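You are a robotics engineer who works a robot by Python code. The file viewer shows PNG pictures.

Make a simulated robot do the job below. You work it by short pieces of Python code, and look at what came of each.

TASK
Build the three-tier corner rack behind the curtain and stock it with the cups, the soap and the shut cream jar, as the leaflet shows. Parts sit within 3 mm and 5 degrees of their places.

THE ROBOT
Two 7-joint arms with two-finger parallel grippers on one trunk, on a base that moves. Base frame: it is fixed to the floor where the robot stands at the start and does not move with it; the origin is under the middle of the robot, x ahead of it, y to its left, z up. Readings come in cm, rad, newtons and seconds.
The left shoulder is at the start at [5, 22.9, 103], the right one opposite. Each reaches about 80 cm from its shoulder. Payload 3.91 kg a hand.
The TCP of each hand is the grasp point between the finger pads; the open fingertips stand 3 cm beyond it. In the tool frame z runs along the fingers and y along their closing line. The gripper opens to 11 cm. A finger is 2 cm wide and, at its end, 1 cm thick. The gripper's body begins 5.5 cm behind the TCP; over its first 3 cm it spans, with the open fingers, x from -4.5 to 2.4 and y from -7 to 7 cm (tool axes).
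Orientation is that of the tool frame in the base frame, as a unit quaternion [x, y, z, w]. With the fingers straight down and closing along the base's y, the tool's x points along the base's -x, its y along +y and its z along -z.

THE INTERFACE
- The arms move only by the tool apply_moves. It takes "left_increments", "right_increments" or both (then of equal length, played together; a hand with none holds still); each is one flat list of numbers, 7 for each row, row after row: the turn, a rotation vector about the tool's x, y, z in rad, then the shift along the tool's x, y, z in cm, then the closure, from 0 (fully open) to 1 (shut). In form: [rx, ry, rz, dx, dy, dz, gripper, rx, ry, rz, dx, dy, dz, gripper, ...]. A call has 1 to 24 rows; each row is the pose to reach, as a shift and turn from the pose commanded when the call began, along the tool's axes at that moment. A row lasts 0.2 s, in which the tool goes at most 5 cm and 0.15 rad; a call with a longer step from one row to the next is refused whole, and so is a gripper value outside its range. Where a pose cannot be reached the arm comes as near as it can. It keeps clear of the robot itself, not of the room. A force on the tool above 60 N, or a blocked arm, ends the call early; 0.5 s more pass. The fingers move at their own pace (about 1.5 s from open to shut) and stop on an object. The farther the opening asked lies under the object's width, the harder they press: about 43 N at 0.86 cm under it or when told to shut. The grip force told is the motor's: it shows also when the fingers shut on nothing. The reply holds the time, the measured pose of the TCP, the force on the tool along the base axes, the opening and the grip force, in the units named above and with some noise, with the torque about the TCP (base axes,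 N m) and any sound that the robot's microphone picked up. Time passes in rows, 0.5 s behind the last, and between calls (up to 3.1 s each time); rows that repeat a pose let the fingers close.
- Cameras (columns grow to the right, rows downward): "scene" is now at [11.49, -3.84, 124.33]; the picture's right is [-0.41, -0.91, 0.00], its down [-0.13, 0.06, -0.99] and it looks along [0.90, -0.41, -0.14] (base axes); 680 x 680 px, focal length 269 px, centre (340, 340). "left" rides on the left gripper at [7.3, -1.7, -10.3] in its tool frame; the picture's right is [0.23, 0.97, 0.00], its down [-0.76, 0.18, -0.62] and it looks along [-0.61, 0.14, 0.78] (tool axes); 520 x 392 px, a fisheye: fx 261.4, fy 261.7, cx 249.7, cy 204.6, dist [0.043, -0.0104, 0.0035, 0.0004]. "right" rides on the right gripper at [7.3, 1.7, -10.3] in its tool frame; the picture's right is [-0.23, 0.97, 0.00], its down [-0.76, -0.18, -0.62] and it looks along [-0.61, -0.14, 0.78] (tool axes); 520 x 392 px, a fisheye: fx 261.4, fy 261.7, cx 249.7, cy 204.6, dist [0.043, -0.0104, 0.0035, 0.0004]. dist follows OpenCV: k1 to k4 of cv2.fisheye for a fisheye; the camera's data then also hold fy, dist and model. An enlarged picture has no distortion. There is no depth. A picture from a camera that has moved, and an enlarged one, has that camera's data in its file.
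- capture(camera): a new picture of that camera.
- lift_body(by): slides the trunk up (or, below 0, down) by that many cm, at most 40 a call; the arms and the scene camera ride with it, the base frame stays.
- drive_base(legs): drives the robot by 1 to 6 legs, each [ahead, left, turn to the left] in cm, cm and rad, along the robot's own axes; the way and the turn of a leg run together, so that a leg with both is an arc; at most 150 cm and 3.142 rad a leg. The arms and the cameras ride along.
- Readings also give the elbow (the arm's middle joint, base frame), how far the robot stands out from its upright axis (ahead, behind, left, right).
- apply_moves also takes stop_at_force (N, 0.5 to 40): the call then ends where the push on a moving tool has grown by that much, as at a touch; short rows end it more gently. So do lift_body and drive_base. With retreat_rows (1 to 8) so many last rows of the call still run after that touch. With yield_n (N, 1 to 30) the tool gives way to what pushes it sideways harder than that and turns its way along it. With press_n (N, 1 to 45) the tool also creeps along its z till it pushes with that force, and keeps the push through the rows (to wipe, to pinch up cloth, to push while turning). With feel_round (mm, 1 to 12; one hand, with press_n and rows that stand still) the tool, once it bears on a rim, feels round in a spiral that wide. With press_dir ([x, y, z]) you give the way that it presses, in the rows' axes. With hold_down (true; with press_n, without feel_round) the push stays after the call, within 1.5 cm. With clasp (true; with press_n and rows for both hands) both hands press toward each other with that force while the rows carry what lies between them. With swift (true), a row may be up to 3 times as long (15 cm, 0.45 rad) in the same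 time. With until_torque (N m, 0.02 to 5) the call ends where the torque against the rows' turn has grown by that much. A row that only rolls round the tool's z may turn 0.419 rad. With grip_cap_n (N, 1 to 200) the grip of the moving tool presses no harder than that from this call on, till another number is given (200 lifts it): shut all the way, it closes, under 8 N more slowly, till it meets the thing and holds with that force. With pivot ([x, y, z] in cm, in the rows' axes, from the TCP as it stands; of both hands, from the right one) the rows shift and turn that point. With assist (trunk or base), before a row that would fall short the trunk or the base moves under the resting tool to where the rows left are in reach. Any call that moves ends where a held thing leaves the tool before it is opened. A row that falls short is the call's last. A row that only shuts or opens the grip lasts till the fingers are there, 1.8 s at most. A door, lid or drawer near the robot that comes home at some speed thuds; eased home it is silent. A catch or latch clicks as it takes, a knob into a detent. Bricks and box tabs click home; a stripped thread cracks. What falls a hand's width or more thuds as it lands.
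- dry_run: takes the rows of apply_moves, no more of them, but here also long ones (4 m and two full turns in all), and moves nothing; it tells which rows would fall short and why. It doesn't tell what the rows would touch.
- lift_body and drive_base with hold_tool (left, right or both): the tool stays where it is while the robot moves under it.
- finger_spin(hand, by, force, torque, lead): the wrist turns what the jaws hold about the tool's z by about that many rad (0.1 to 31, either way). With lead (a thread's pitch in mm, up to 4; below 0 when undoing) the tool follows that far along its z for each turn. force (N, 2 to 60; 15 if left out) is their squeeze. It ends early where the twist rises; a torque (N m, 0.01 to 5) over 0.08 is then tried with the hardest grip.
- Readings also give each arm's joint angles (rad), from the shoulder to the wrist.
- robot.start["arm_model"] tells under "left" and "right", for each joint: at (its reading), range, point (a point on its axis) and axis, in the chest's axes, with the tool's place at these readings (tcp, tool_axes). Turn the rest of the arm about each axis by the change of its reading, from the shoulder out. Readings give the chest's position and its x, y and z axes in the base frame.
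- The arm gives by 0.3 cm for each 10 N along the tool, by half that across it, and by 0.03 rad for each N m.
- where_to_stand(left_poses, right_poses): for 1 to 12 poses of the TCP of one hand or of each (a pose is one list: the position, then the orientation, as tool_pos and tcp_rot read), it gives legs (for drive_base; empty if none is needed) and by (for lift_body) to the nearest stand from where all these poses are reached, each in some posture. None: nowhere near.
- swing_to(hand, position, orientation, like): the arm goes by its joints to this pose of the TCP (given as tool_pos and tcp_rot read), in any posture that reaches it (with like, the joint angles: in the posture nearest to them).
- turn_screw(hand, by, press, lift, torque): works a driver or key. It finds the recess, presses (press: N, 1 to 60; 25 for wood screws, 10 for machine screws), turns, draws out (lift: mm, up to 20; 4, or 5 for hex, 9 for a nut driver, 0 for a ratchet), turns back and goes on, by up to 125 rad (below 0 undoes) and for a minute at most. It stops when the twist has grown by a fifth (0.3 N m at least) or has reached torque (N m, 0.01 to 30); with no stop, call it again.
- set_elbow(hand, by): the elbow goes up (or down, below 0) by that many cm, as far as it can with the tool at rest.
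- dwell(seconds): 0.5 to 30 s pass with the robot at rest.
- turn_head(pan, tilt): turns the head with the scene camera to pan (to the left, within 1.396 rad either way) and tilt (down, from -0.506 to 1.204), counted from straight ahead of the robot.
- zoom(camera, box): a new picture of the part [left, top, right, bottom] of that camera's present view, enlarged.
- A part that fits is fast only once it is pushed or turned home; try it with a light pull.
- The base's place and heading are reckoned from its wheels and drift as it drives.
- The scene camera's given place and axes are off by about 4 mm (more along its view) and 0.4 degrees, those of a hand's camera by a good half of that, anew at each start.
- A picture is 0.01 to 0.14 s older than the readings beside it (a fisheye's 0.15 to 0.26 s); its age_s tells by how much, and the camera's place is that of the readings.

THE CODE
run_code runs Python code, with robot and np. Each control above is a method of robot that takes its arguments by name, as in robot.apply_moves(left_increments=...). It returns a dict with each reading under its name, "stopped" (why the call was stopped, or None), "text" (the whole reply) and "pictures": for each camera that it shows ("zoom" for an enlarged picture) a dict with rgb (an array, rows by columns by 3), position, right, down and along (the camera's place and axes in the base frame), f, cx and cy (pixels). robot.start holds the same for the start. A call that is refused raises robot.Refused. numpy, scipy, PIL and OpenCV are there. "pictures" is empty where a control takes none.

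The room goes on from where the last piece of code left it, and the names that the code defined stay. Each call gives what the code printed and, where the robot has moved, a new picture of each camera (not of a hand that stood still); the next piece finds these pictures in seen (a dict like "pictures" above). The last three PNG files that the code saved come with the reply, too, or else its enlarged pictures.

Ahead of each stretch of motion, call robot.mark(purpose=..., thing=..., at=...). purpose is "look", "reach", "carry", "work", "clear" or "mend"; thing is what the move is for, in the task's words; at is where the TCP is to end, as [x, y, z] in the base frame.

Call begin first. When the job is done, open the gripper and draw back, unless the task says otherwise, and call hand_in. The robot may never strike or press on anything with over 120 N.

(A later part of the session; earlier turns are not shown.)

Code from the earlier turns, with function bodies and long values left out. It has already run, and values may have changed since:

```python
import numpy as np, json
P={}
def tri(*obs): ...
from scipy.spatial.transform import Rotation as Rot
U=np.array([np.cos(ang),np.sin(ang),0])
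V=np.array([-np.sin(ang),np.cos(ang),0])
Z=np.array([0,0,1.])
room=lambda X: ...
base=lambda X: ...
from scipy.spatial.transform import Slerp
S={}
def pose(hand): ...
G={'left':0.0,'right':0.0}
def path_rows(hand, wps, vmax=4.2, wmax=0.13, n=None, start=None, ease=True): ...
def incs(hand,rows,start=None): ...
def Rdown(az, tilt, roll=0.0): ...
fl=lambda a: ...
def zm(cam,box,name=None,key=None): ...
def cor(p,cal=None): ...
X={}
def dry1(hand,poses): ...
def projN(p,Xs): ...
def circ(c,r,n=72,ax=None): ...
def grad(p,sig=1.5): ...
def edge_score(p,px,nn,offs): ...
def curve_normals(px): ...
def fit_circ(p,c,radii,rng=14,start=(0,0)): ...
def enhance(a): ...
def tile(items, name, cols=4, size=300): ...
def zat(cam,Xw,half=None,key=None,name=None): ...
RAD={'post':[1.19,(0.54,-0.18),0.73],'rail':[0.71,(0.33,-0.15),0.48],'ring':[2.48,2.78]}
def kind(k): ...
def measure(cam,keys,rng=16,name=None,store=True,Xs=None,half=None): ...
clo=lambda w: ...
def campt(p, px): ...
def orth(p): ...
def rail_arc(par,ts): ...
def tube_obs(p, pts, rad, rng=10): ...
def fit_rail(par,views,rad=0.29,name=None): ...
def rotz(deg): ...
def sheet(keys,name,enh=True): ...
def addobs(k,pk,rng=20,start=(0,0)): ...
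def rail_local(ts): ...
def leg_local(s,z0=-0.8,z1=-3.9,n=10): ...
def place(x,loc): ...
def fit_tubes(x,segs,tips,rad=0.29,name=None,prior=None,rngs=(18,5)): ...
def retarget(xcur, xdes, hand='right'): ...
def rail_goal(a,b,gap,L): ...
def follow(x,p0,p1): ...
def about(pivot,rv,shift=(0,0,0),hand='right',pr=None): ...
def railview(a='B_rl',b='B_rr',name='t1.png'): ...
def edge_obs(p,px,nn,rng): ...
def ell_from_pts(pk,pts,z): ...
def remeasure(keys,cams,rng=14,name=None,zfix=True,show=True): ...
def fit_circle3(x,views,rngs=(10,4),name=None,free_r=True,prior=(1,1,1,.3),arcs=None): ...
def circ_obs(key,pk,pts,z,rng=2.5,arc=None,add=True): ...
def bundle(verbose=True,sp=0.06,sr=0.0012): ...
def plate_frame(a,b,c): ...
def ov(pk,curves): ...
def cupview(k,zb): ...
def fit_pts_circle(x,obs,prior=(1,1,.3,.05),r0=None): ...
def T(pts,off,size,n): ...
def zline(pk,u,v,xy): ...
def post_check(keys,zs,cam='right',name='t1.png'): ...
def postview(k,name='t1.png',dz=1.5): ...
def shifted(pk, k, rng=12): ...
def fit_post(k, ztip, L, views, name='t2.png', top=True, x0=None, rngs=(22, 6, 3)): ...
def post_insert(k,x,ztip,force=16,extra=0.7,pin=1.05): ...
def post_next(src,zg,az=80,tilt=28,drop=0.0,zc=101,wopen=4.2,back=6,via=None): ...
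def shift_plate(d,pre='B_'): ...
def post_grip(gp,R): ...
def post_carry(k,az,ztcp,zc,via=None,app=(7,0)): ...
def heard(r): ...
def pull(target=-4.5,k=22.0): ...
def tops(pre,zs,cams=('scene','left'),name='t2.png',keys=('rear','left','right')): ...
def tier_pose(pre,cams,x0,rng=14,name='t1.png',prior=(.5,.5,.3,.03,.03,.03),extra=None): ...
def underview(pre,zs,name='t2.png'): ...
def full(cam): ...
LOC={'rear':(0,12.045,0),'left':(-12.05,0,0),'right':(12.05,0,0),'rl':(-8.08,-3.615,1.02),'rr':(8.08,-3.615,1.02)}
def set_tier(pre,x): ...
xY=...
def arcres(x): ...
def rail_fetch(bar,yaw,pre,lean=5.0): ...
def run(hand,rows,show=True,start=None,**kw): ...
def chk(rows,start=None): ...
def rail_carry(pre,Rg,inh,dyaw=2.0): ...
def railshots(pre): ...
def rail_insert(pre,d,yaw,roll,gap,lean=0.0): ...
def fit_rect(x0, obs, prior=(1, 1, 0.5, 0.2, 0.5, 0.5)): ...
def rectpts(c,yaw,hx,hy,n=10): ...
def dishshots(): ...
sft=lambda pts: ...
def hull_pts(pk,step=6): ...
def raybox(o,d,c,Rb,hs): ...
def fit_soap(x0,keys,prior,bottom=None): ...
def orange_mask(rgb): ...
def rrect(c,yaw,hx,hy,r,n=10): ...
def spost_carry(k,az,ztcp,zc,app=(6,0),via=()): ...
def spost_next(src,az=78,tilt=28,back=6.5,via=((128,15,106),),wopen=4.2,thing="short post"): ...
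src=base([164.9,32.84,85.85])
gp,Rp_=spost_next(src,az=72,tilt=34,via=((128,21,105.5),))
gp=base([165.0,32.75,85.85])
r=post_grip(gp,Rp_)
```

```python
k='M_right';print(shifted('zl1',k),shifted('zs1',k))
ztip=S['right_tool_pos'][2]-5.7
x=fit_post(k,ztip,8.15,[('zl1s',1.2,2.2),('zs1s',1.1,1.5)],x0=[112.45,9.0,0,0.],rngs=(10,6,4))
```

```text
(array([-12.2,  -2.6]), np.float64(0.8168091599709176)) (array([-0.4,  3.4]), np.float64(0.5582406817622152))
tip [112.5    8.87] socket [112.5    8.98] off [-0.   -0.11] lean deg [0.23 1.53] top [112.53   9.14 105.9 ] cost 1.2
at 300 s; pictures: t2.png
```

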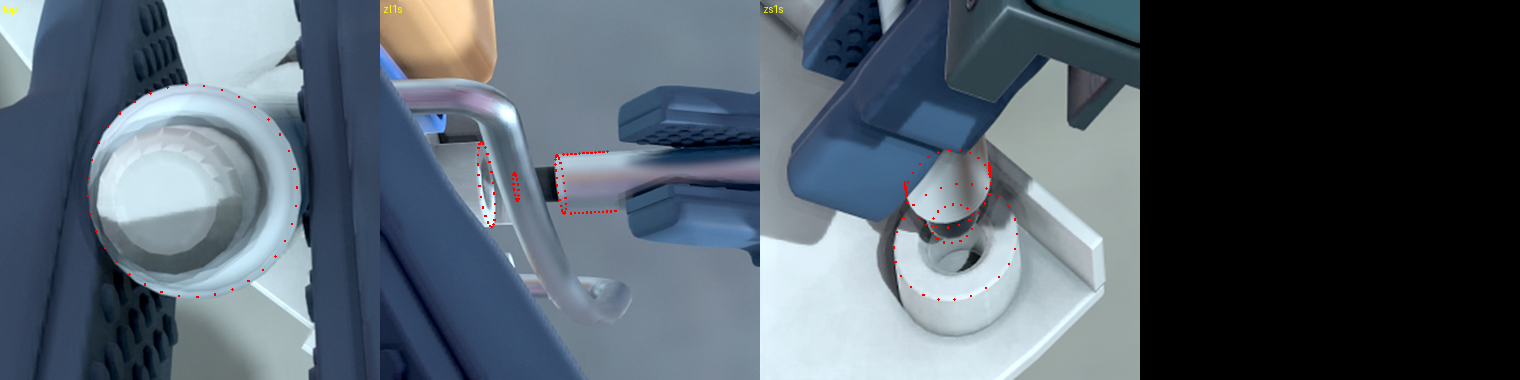

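```python
x1=np.array([112.5,8.92,0.003,0.008])
r=post_insert(k,x1,ztip,extra=0.8);print(heard(r));postview(k,dz=0.8)
```

```text
seat at TCP z 101.7 xy [112.43   8.95]
t 302.1 stopped: None | base [101.99, -61.73, 1.285] chest z 123.52
  right pos [110.76, -21.64, 101.62] room [112.51   8.75 101.62] q [0.144, 0.945, 0.051, -0.288] F [-0.4, 1.2, 14.6] T [-0.2, -0.03, -0.03] w 1.48 gf 42.9 
     j [1.285, 0.51, -1.438, 1.869, -1.684, 1.052, -0.25] elbow [151.57  -1.43 116.08]
  >> right joints allow a turn about the tool's z of: [3.316, -2.618]
  >> heard: snap
['heard: snap']
at 302 s; pictures: scene, right, t1.png
```

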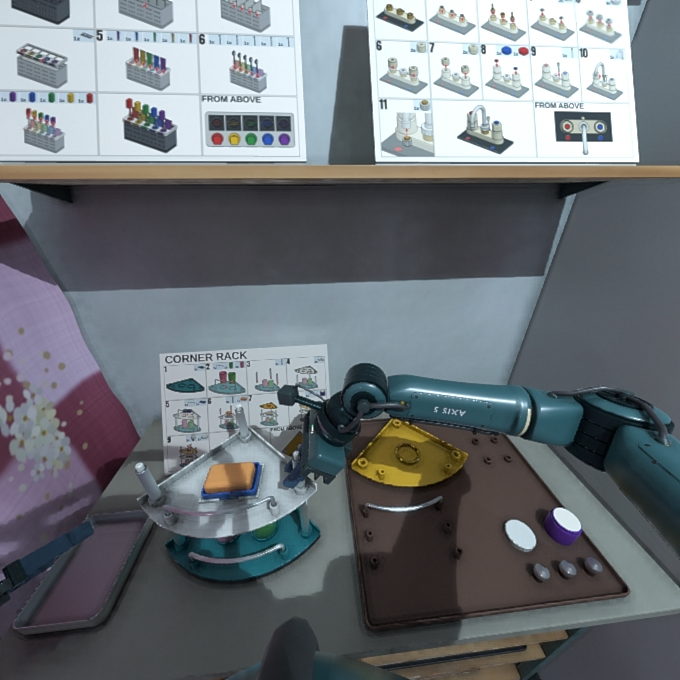

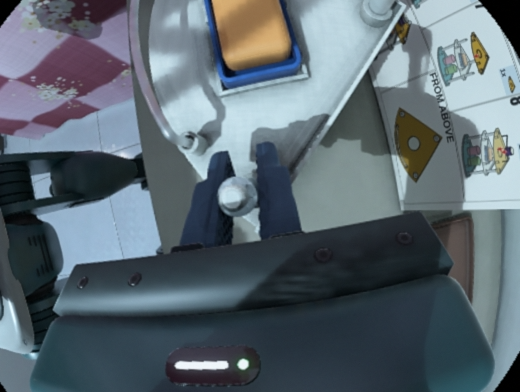

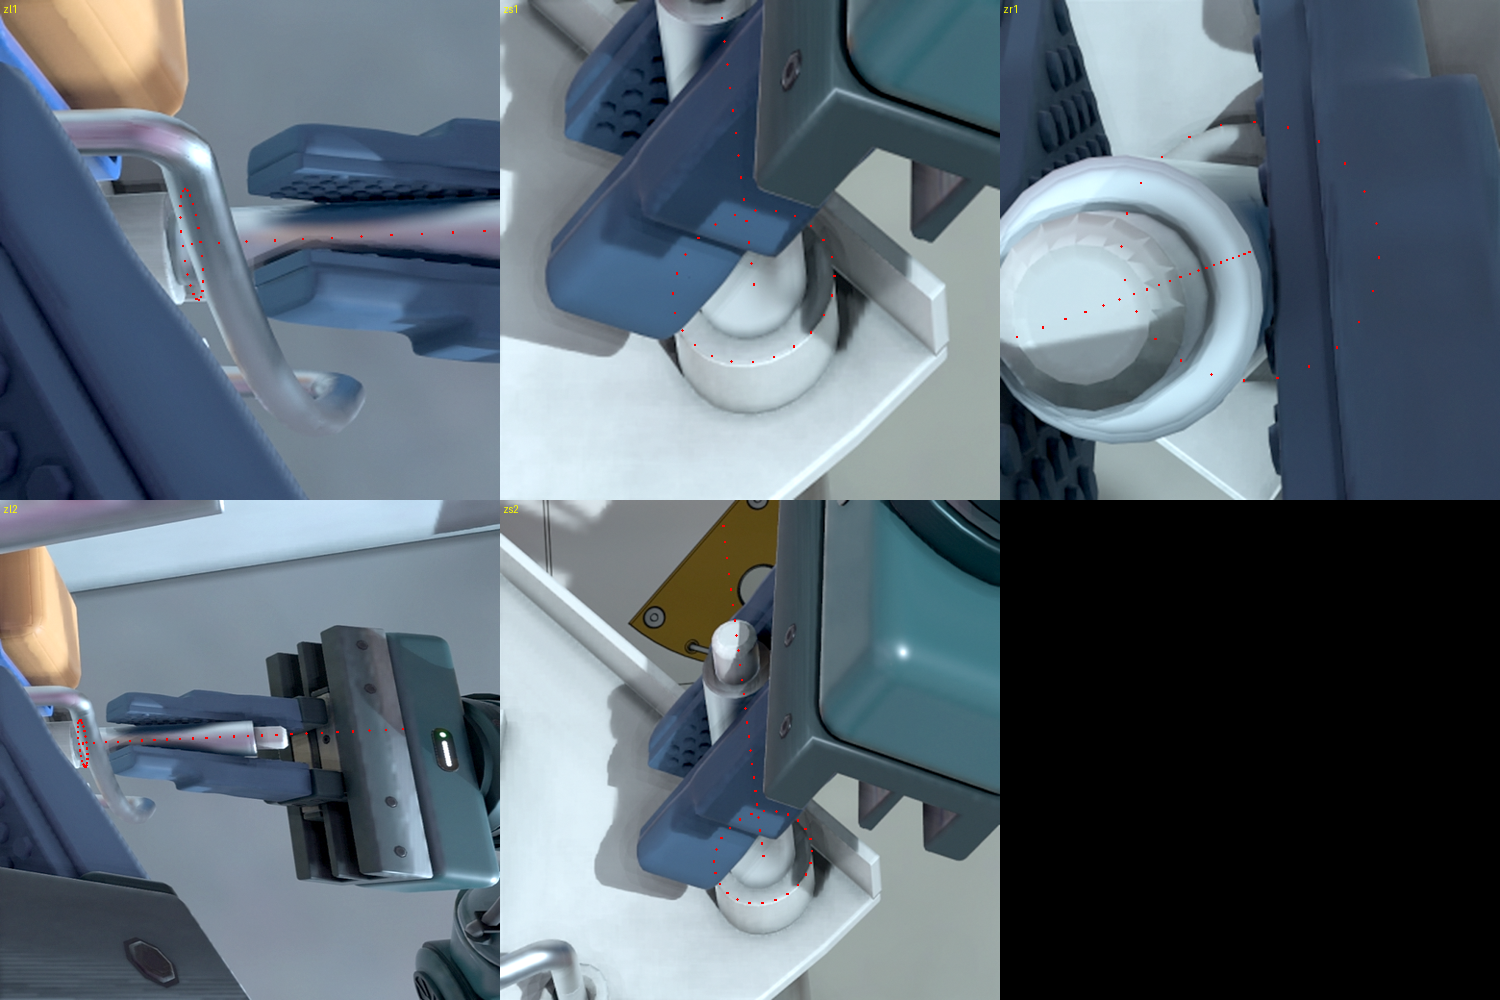

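```python
print(xY,np.degrees(xY[3:]))
full('scene');zat('scene',base([138.7,24.5,82.3]),22,'zyr_s')
c0=tri((cor(P['zy_s']),346,356),(cor(P['zy_r']),919-680,275))[0];print(room(c0))
items=[]
for r0,nm in((2.8,'outer'),(2.55,'inner')):
    xr,it=fit_circle3([*room(c0),r0],['zy_s','zy_r','zyr_s'],rngs=(3,2));print(nm,xr);items+=it
tile(items,'a.png',cols=3,size=450)
for k in('left','right','rear'):
    c=X['Y_'+k];ob=[]
    for pk in('zy_s','zy_r'):
        px,o,s,cv=fit_circ(P[pk],c,RAD['post'],rng=10);ob.append((cor(P[pk]),*px))
    q,e=tri(*ob);print(k,room(c),room(q),e)
```

```text
[138.66  22.17  82.87  -0.     0.    -0.02] [-0.01  0.01 -1.32]
[138.77  24.18  82.29]
outer [138.68  24.22  82.14   2.76]
inner [138.74  24.17  82.28   2.65]
left [126.61  22.45  82.87] [126.58  22.4   82.86] [0.05, 0.05]
right [150.7   21.89  82.86] [150.73  21.85  82.95] [0.03, 0.03]
rear [138.93  34.21  82.86] [138.92  34.15  82.91] [0.07, 0.07]
at 302 s; pictures: a.png
```

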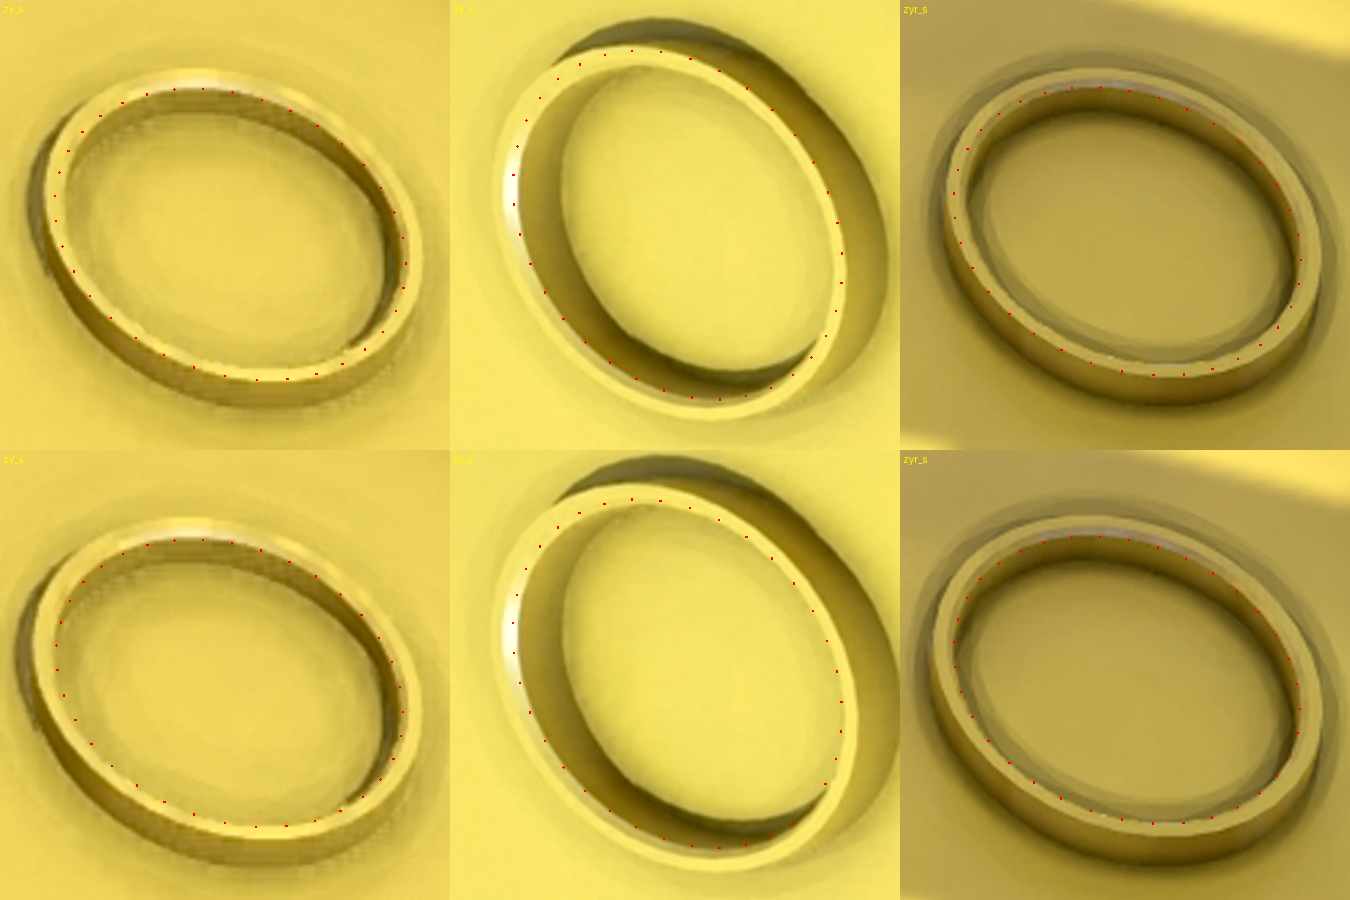

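```python
p,R=pose('right');F=np.array(S['right_force'])
robot.mark(purpose="clear", thing="short post", at=fl(p-6.5*R[:,2]))
p1=p+np.array([F[0]/45,F[1]/45,F[2]/24])*0.9
rows=[(p1,R,1.0),(p1,R,clo(4.2))];G['right']=clo(4.2)
b=p1-5.5*R[:,2]+1.5*U
rows+=path_rows('right',[(b,R,clo(4.2))],vmax=3.3,ease=False,start=(p1,R));n0=len(rows)
Ry=Rdown(178.68,0);gpY=base([138.74,24.18,84.85]);sl=Slerp([0,1],Rot.from_matrix([R,Ry]))
rows+=path_rows('right',[(base([128,17,102.5]),sl(0.5).as_matrix(),clo(6.0)),(gpY+[0,0,9]-1.0*U,Ry,clo(7.8)),(gpY+[0,0,4],Ry,clo(7.8))],start=rows[-1][:2]);rows+=[rows[-1]]*2
if chk(rows):
    r=run('right',rows[:n0+1],show=False)
    robot.mark(purpose="reach", thing="yellow tier", at=fl(gpY));run('right',rows[n0+1:],start=rows[n0][:2])
    full('right');zat('right',base([138.74,24.18,82.28]),70,'zyr_r')
    xr,it=fit_circle3([138.74,24.17,82.28,2.65],['zyr_r'],rngs=(5,3),prior=(1,1,.02,.02));print(xr);tile(it,'a.png',cols=1,size=500)
    ot=tops('M_',104.1)
```

```text
16 every row is in reach
t 306.3 stopped: None | base [101.99, -61.73, 1.285] chest z 123.57
  right pos [140.23, -13.56, 88.31] room [138.75  24.41  88.31] q [0.144, 0.99, -0.002, 0.005] F [0.4, -0.2, -0.7] T [0.0, 0.01, 0.0] w 7.8 gf 0.1 
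     j [1.274, 0.522, -1.581, 1.065, -1.73, 1.314, -0.998] elbow [151.94  -1.29 115.41]
  >> right joints allow a turn about the tool's z of: [4.014, -1.92]
[138.61  24.11  82.28   2.67]
rear [100.79  21.35 104.1 ] [array([100.77,  21.36]), array([113.75,  30.  ])] tri [100.81  21.28 104.09] [0.06, 0.06]
left [ 88.41   9.64 104.1 ] [array([88.37,  9.68]), array([96.43, 13.69])] tri [ 88.44   9.58 104.1 ] [0.08, 0.08]
right [112.5    8.98 104.1 ] [array([112.48,   9.04]), array([130.03,  13.02])] tri [112.49   8.97 104.08] [0.07, 0.07]
at 306 s; pictures: scene, right, a.png, t2.png
```

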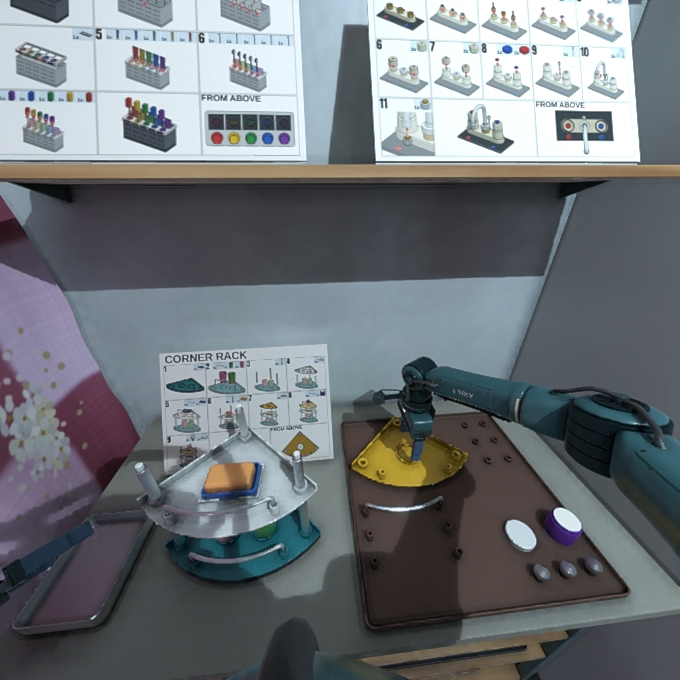

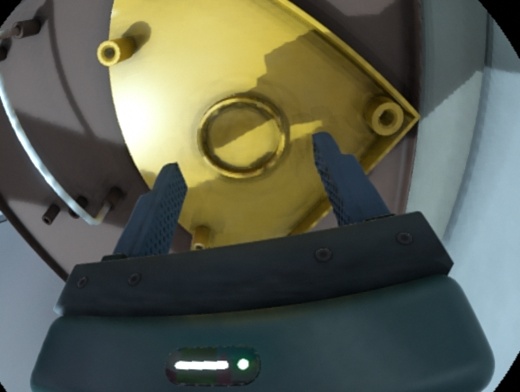

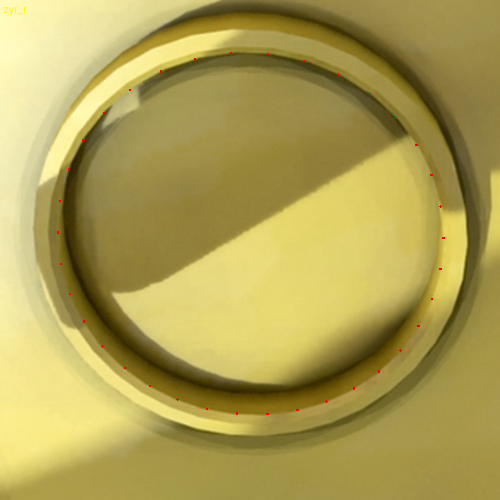

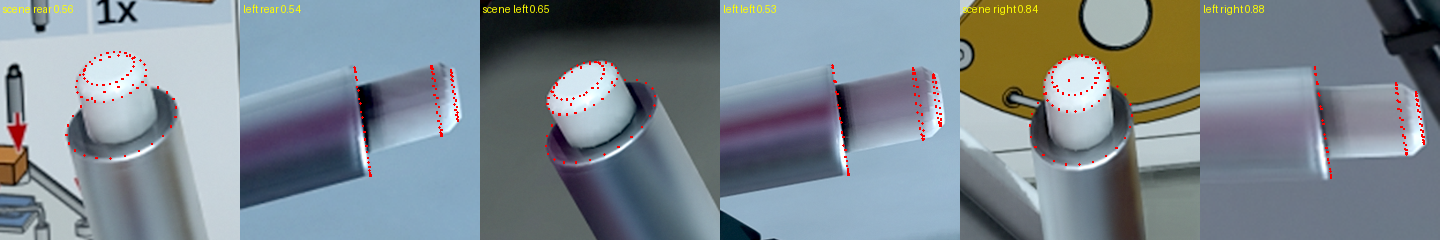

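```python
p,R=pose('right');g=base([138.68,24.12,85.3])
rows=path_rows('right',[(g,Ry,clo(7.2))],vmax=1.5)
run('right',rows,show=False)
rows2=[(g-[0,0,d],Ry,clo(7.2)) for d in (0.15,0.3,0.45,0.6,0.75,0.9)]
r=run('right',rows2,start=rows[-1][:2],stop_at_force=2.5)
p,R=pose('right');F=S['right_force']
p1=p+[0,0,max(0,F[2])/22*0.8]
r=run('right',[(p1,R,1.0)],grip_cap_n=200)
PY0=pose('right')
xY1=tier_pose('Y_',{'scene':['left','right','rl','rr'],'right':['rear','rl','left']},xY,name='c.png')
```

```text
t 308.9 stopped: stopped in row 5 (right hand): the force on the tool changed by as much as was asked; the commanded pose now lies on the row's line, as far along as the tool got | base [101.99, -61.73, 1.285] chest z 123.57
  right pos [140.05, -13.96, 85.04] room [138.69  23.97  85.04] q [0.145, 0.989, 0.0, -0.001] F [-0.2, -0.7, 0.5] T [0.0, 0.0, 0.01] w 7.26 gf 0.1 
     j [1.218, 0.496, -1.588, 1.009, -1.742, 1.25, -1.023] elbow [151.24  -1.5  113.77]
  >> right joints allow a turn about the tool's z of: [4.014, -1.92]
  >> stopped in row 5 (right hand): the force on the tool changed by as much as was asked; the commanded pose now lies on the row's line, as far along as the tool got
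t 309.9 stopped: None | base [101.99, -61.73, 1.285] chest z 123.57
  right pos [140.09, -13.97, 85.06] room [138.73  23.98  85.06] q [0.149, 0.989, 0.0, -0.003] F [0.4, -1.1, 0.3] T [0.21, -0.08, -0.01] w 5.83 gf 43.1 
     j [1.216, 0.501, -1.585, 1.011, -1.737, 1.246, -1.019] elbow [151.19  -1.36 113.61]
  >> right joints allow a turn about the tool's z of: [4.014, -1.92]
tier [138.65  22.15  83.03] [ 1.13  0.02 -1.36] cost 1.7 [array([126.61,  22.43,  83.04]), array([150.7 ,  21.86,  83.03]), array([138.94,  34.19,  83.27])]
at 310 s; pictures: scene, right, c.png
```

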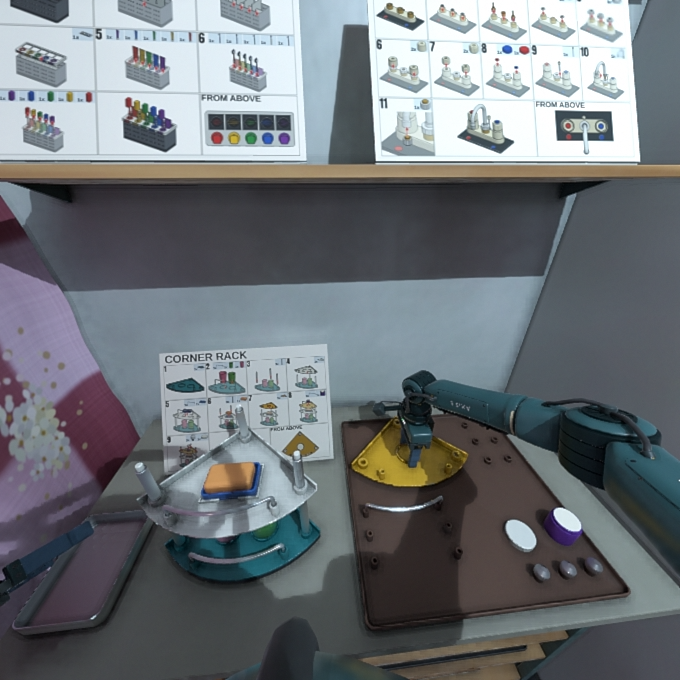

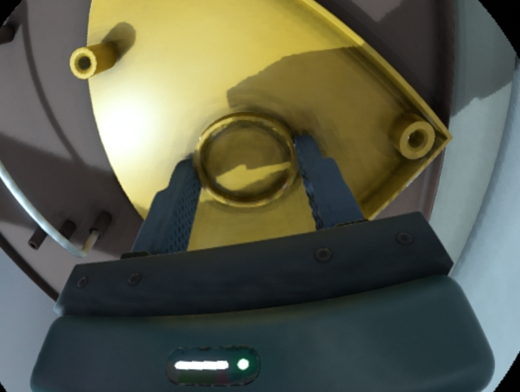

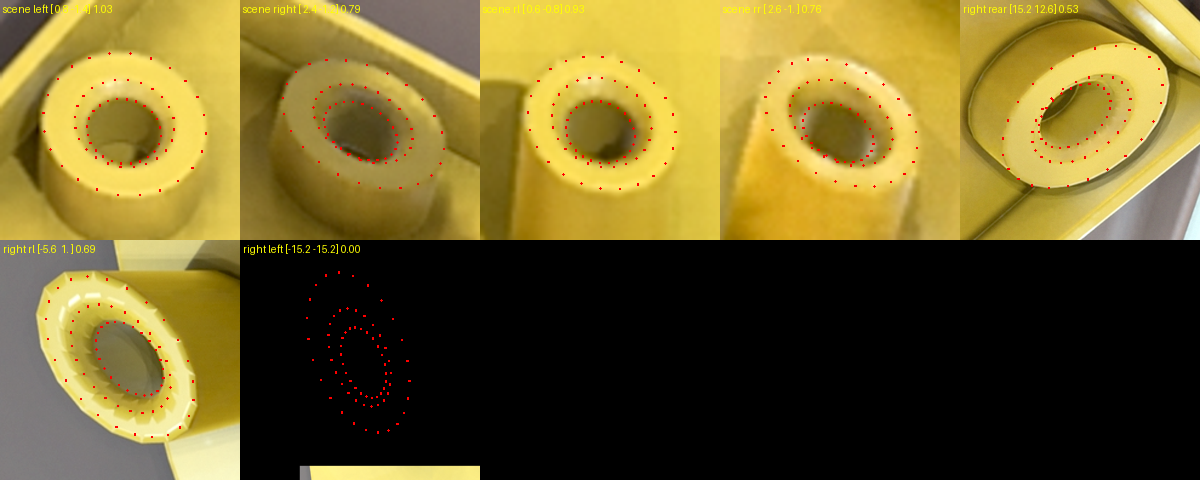

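```python
zm('right',[165,100,345,220],None,'zg_r');zat('scene',base([138.7,22.5,82.5]),18,'zg_s')
sheet(['zg_r','zg_s'],'a.png')
import inspect;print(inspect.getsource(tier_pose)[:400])
xY1=tier_pose('Y_',{'scene':['left','right','rl','rr'],'right':['rear','rl']},xY1,name='c.png')
```

```text
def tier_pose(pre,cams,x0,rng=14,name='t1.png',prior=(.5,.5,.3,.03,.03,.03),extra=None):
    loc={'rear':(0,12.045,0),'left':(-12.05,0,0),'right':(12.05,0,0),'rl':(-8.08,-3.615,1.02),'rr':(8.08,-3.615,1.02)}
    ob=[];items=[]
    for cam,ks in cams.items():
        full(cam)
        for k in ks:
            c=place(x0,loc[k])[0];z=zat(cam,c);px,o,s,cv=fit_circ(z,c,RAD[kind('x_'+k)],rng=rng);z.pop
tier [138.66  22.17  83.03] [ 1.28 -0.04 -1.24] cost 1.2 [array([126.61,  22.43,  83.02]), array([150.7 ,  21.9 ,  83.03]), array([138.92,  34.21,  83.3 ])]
at 310 s; pictures: a.png, c.png
```

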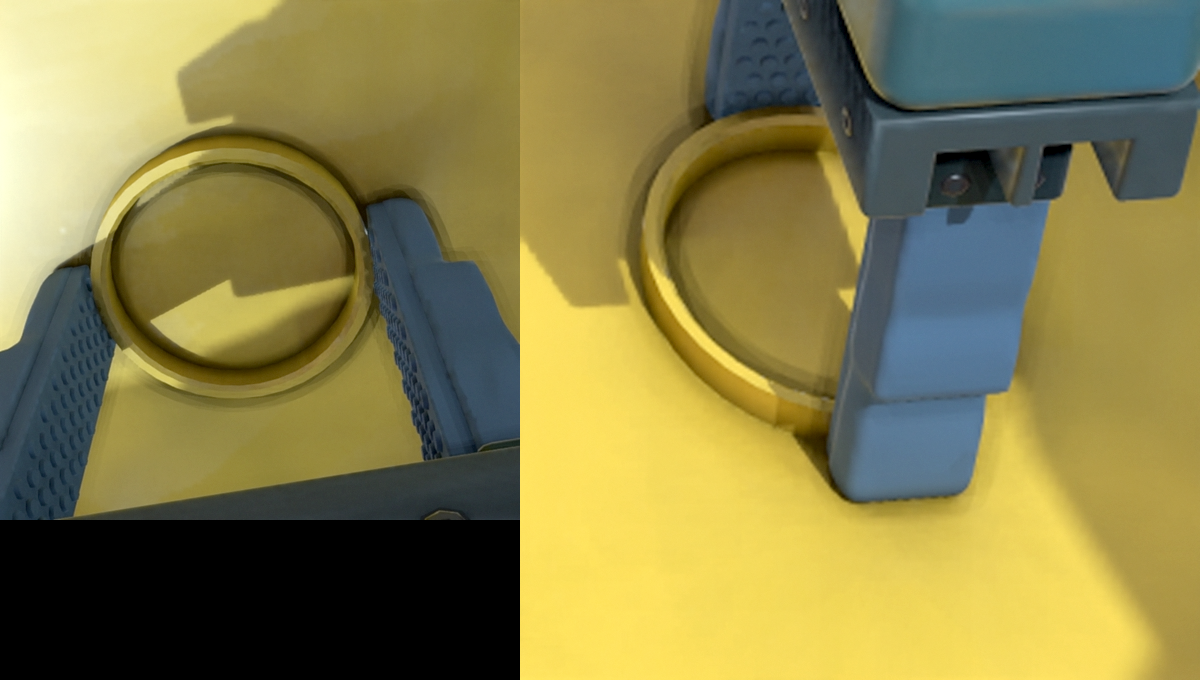

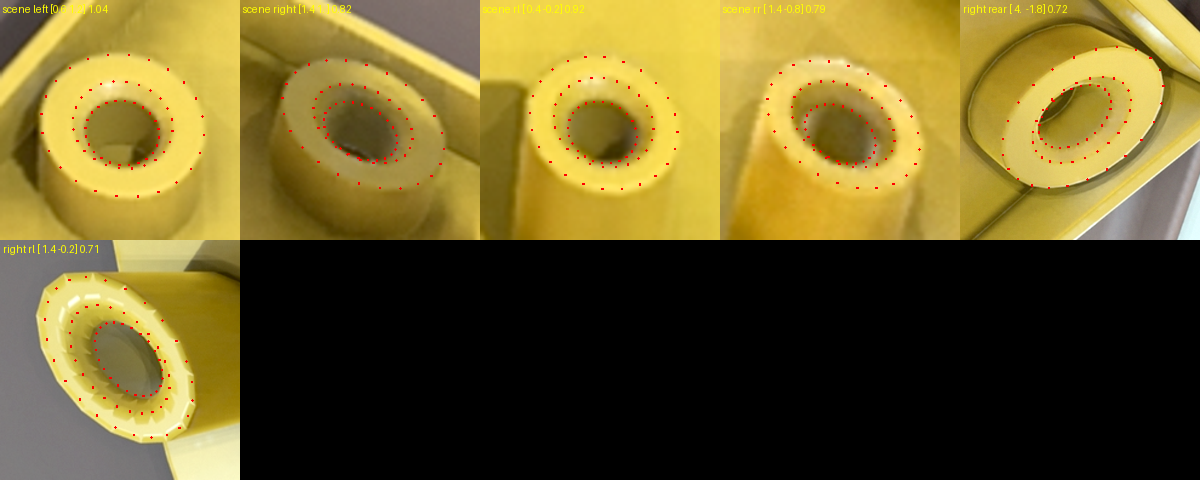

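```python
p,R=pose('right');PY0=(p,R)
xT=np.array([100.46,9.29,106.87,0,0,np.radians(-1.55)])
xh=xT.copy();xh[2]+=1.05+0.85
xc=xY1.copy();xc[3]=np.radians(0.9)
hov,Rt=retarget(xc,xh);print(room(hov))
robot.mark(purpose="carry", thing="yellow tier", at=fl(hov-[0,0,1.9]))
rows=[(p+[0,0,d],R,1.0) for d in (0.4,1.5,3.5)]
r=run('right',rows,show=False);print(S['right_force'],S['right_gripper_width'],r['stopped'])
st=rows[-1][:2]
rows=path_rows('right',[(base([138.0,21,97]),R),(base([134.0,14.5,109.5]),Rt),(base([126,12,112.2]),Rt),(hov+3*U+[0,0,1.1],Rt),(hov,Rt)],vmax=3.4,start=st);rows+=[rows[-1]]*2
if not r['stopped'] and 5.6<S['right_gripper_width']<6.0 and chk(rows,st):
    r=run('right',rows,start=st)
    xY2=follow(xc,PY0,pose('right'));print(xY2[:3],np.degrees(xY2[3:]))
    xY2=tier_pose('Y_',{'scene':['left','right','rr','rl'],'right':['rear','rl']},xY2,name='c.png')
    underview('M_',104.1)
```

```text
[100.54  11.13 110.78]
[0.4, 0.6, -2.1] 5.83 None
21 every row is in reach
t 315.3 stopped: None | base [101.99, -61.73, 1.285] chest z 123.32
  right pos [99.88, -16.11, 110.58] room [100.55  11.17 110.58] q [0.149, 0.989, -0.007, -0.004] F [0.1, 0.5, -1.5] T [-0.02, 0.0, -0.01] w 5.83 gf 43.0 
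     j [1.665, -0.241, -1.478, 1.084, -1.504, 1.672, -0.225] elbow [128.84   1.78 126.36]
  >> right joints allow a turn about the tool's z of: [3.142, -2.793]
[100.48   9.33 108.57] [ 0.09 -0.04 -1.24]
tier [100.38   9.18 108.75] [-1.18  0.08 -1.46] cost 8.2 [array([ 88.33,   9.49, 108.77]), array([112.42,   8.87, 108.74]), array([100.68,  21.22, 108.51])]
at 315 s; pictures: scene, right, c.png, t2.png
```

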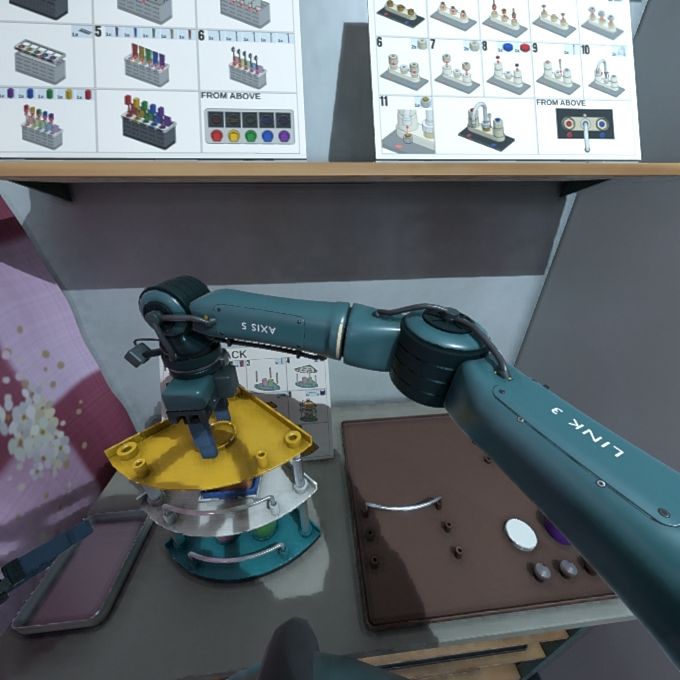

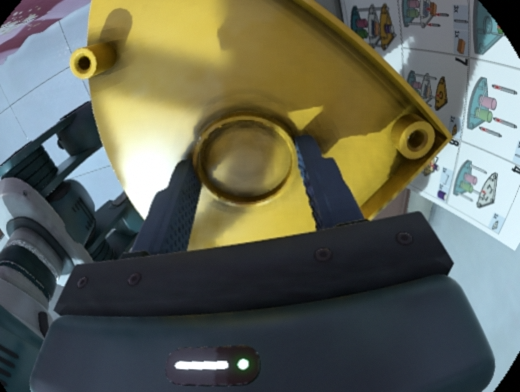

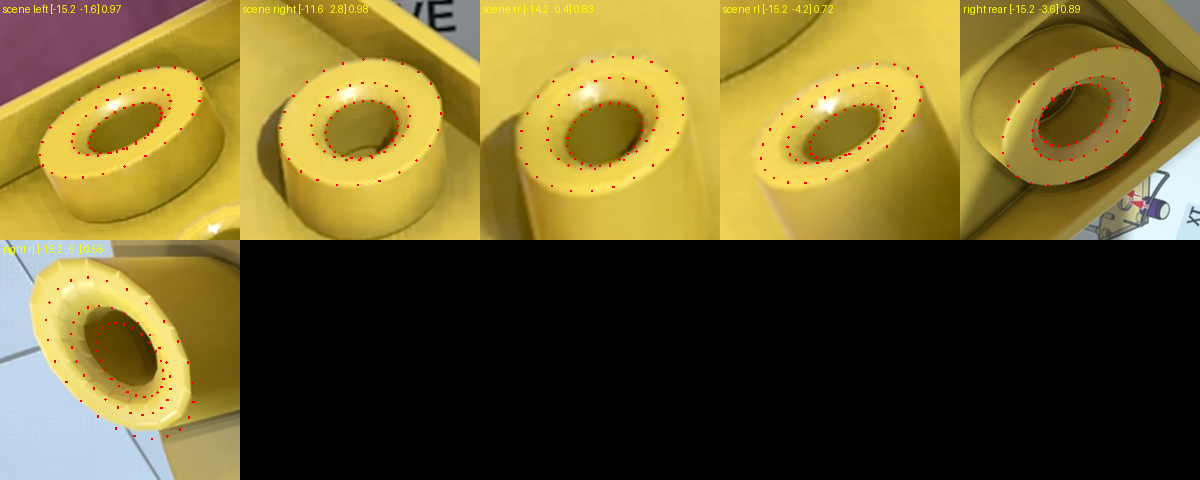

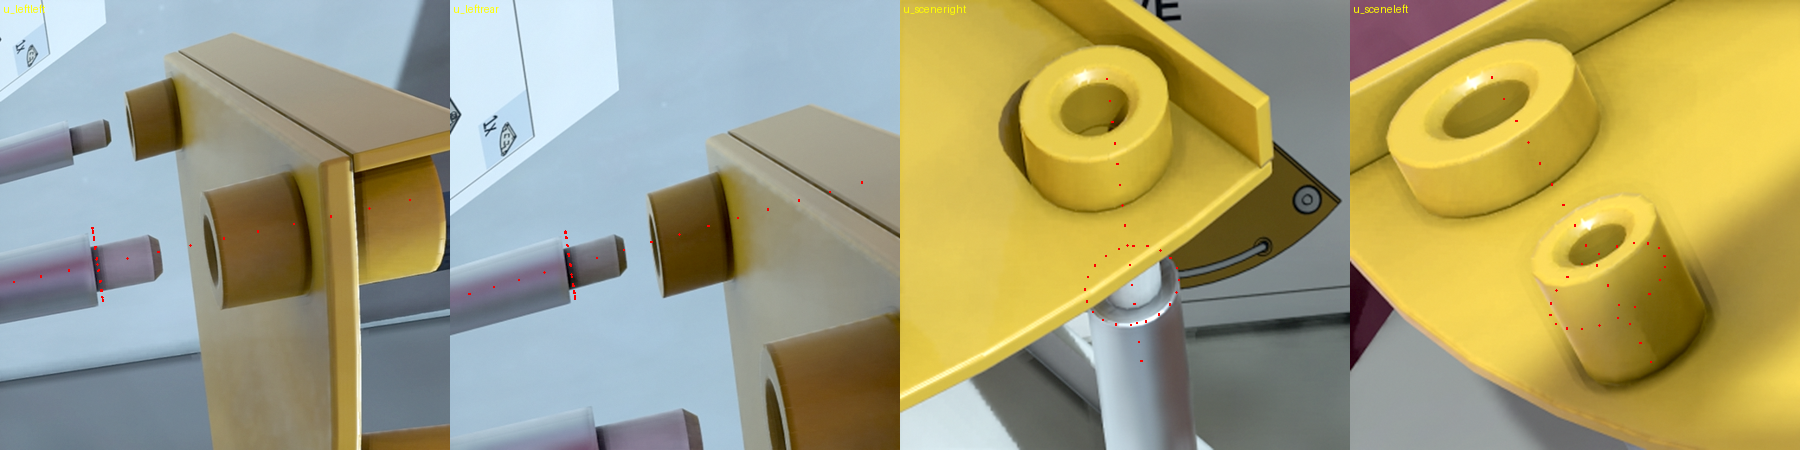

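```python
xY3=tier_pose('Y_',{'scene':['left','right','rr','rl'],'right':['rear','rl']},xY2,rng=25,name='c.png')
xY3=tier_pose('Y_',{'scene':['left','right','rr','rl'],'right':['rear','rl']},xY3,rng=14,name='c.png')
PT={'left':base([88.43,9.6,104.09]),'right':base([112.49,8.98,104.09]),'rear':base([100.80,21.31,104.09])}
def collars(x,name='t2.png'):
    full('left');items=[]
    for k in('left','rear','right'):
        cb=place(x,np.array(LOC[k])+[0,0,-2.78])[0];z=zat('left',(cb+PT[k])/2+0.5*Z,{'left':24,'rear':15,'right':13}[k],'col_'+k)
        px1,o1,s1,cv1=fit_circ(z,PT[k],[0.79,(0.36,1.05),(0.5,0.85)],rng=20)
        px2,o2,s2,cv2_=fit_circ(z,cb,[1.19,0.73],rng=30)
        pc=cor(z);d=PT[k]-pc['position'];w=np.cross(Z,d);w/=np.linalg.norm(w)
        J=np.c_[projN(pc,cb+w)[0]-projN(pc,cb)[0],projN(pc,cb+Z)[0]-projN(pc,cb)[0]];e=np.linalg.solve(J,o2-o1)
        print(k,'lateral dir',room(w)[:2].round(2),'collar-pin lateral',round((cb-PT[k])@w+e[0],2),'gap to shoulder',round(cb[2]-PT[k][2]+e[1],2),'model',round((cb-PT[k])@w,2),round(cb[2]-PT[k][2],2),round(s1,2),round(s2,2))
        items.append((z,np.array(z['rgb'].shape[:2])/2,z['rgb'].shape[0]/2,[a[::3] for a in cv1+cv2_],k))
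    tile(items,name,cols=3,size=450)
collars(xY3)
```

```text
tier [100.34   9.16 108.77] [-1.18 -0.07 -1.6 ] cost 3.5 [array([ 88.29,   9.5 , 108.75]), array([112.38,   8.82, 108.79]), array([100.67,  21.2 , 108.52])]
tier [100.34   9.16 108.77] [-1.19 -0.06 -1.6 ] cost 3.6 [array([ 88.29,   9.5 , 108.76]), array([112.38,   8.83, 108.79]), array([100.67,  21.2 , 108.52])]
left lateral dir [-0.47  0.89] collar-pin lateral -0.12 gap to shoulder 1.84 model -0.08 1.89 0.52 0.85
rear lateral dir [-0.56  0.83] collar-pin lateral -0.05 gap to shoulder 1.58 model -0.07 1.65 0.65 1.06
right lateral dir [-0.23  0.97] collar-pin lateral -0.08 gap to shoulder 1.82 model -0.18 1.92 0.68 0.8
at 315 s; pictures: c.png, t2.png
```

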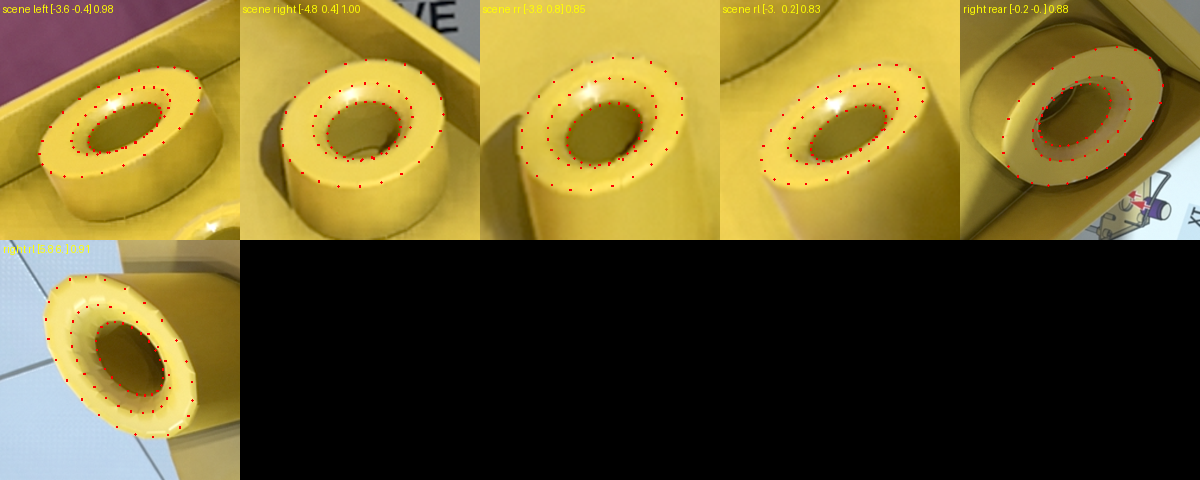

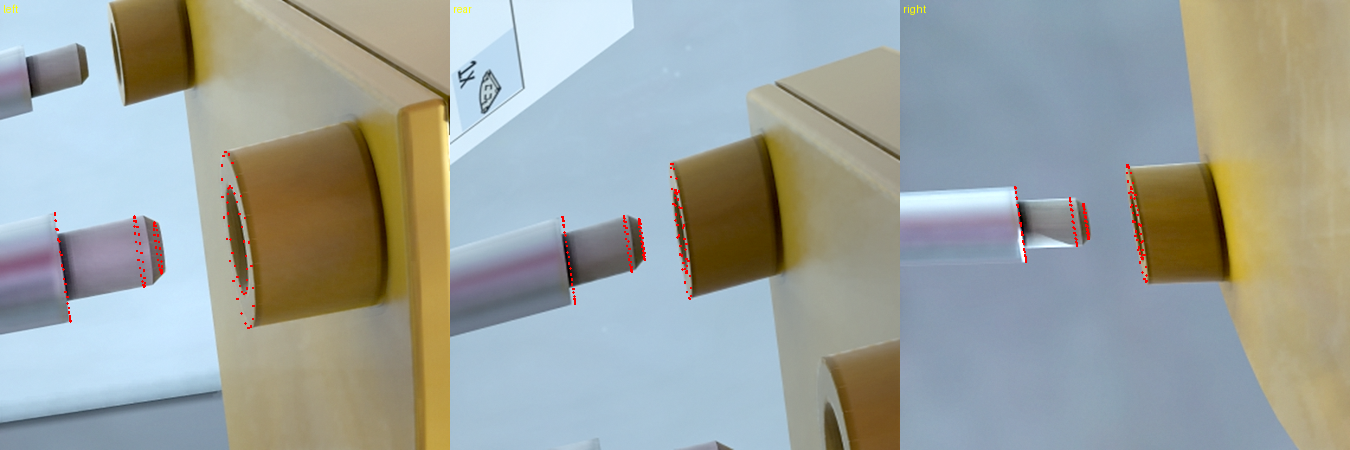

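```python
xc=xY3.copy();xc[0]-=0.02;xc[2]-=0.06;xc[5]=np.radians(-1.5)
xd=xT.copy();xd[1]+=0.05;xd[2]+=1.35
p,R=pose('right');p1,R1=retarget(xc,xd);print(room(p1),'seat',p1[2]-1.35)
robot.mark(purpose="work", thing="yellow tier", at=fl(p1-[0,0,1.35]))
rows=[((p+p1)/2+[0,0,0.1],R1,1.0),(p1,R1,1.0),(p1,R1,1.0)]+[(p1-[0,0,t],R1,1.0) for t in np.r_[0.2,0.4,0.6,np.arange(0.85,2.1,0.25)]]
r=run('right',rows,stop_at_force=6)
xY4=follow(xY3,(p,R),pose('right'));collars(xY4)
```

```text
[100.7   11.31 110.13] seat 108.77892883232255
t 318.2 stopped: stopped in row 11 (right hand): the force on the tool changed by as much as was asked; the commanded pose now lies on the row's line, as far along as the tool got | base [101.99, -61.73, 1.285] chest z 123.32
  right pos [100.09, -16.09, 108.76] room [100.75  11.24 108.76] q [0.15, 0.989, 0.0, -0.002] F [0.0, 0.2, -1.0] T [0.02, -0.01, -0.01] w 5.83 gf 42.8 
     j [1.639, -0.229, -1.506, 1.112, -1.532, 1.639, -0.211] elbow [129.08   2.28 125.53]
  >> right joints allow a turn about the tool's z of: [3.142, -2.793]
  >> stopped in row 11 (right hand): the force on the tool changed by as much as was asked; the commanded pose now lies on the row's line, as far along as the tool got
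left lateral dir [-0.47  0.88] collar-pin lateral -0.22 gap to shoulder -0.24 model -0.03 0.01 0.43 0.94
rear lateral dir [-0.56  0.83] collar-pin lateral 0.08 gap to shoulder -0.21 model -0.08 -0.02 0.53 1.01
right lateral dir [-0.23  0.97] collar-pin lateral -0.38 gap to shoulder -0.19 model -0.11 0.09 0.61 0.86
at 318 s; pictures: scene, right, t2.png
```

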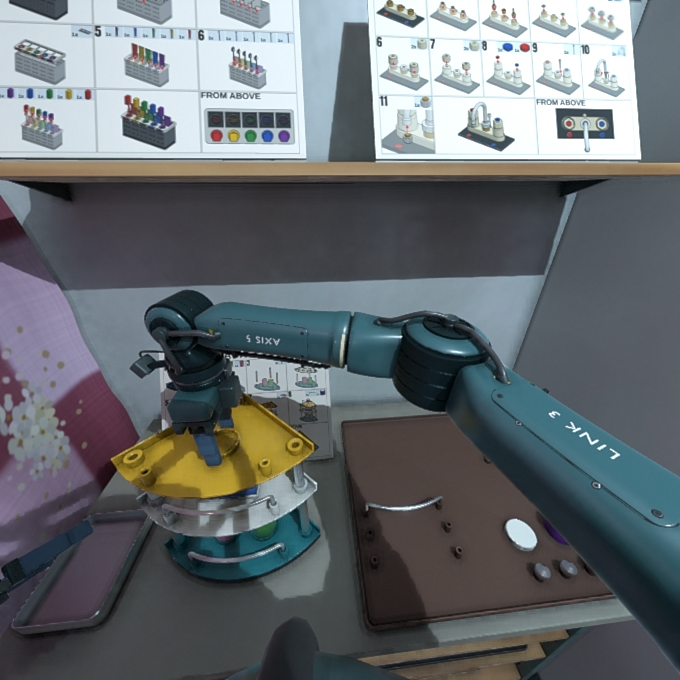

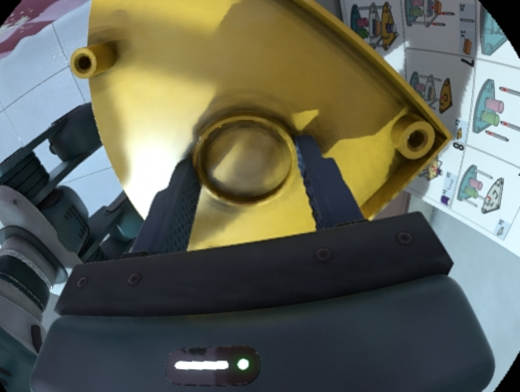

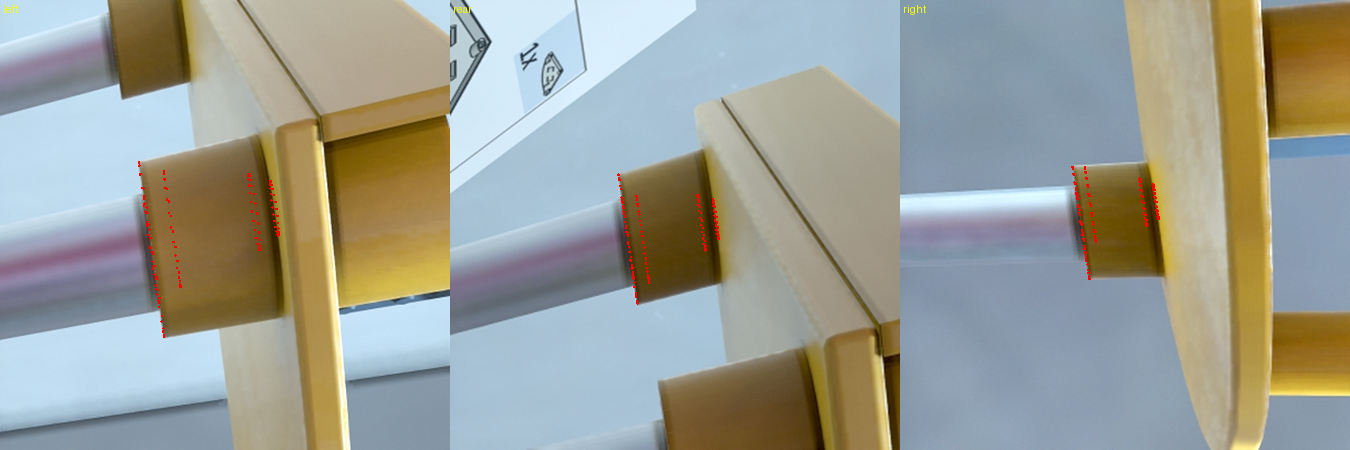

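```python
p,R=pose('right')
rows=[(p-[0,0,t],R,1.0) for t in (0.25,0.5,0.75,0.75)]
r=run('right',rows);print(heard(r))
xY5=tier_pose('Y_',{'scene':['left','right','rr','rl'],'right':['rear','rl']},xT,rng=20,name='c.png')
full('left');it=[]
for k in('left','rear','right'):
    zat('left',PT[k],{'left':18,'rear':12,'right':10}[k],'col_'+k);it.append(ov('col_'+k,[]))
tile(it,'t2.png',cols=3,size=450)
```

```text
t 319.1 stopped: None | base [101.99, -61.73, 1.285] chest z 123.38
  right pos [100.09, -16.1, 108.75] room [100.75  11.23 108.75] q [0.15, 0.989, 0.001, -0.004] F [0.9, 1.7, 14.5] T [-0.25, -0.07, -0.03] w 5.83 gf 43.5 
     j [1.637, -0.23, -1.508, 1.108, -1.532, 1.637, -0.213] elbow [129.08   2.28 125.53]
  >> right joints allow a turn about the tool's z of: [3.142, -2.793]
[]
tier [100.46   9.23 106.94] [-0.57 -0.18 -1.69] cost 1.1 [array([ 88.42,   9.58, 106.9 ]), array([112.51,   8.87, 106.98]), array([100.82,  21.27, 106.82])]
at 319 s; pictures: scene, c.png, t2.png
```

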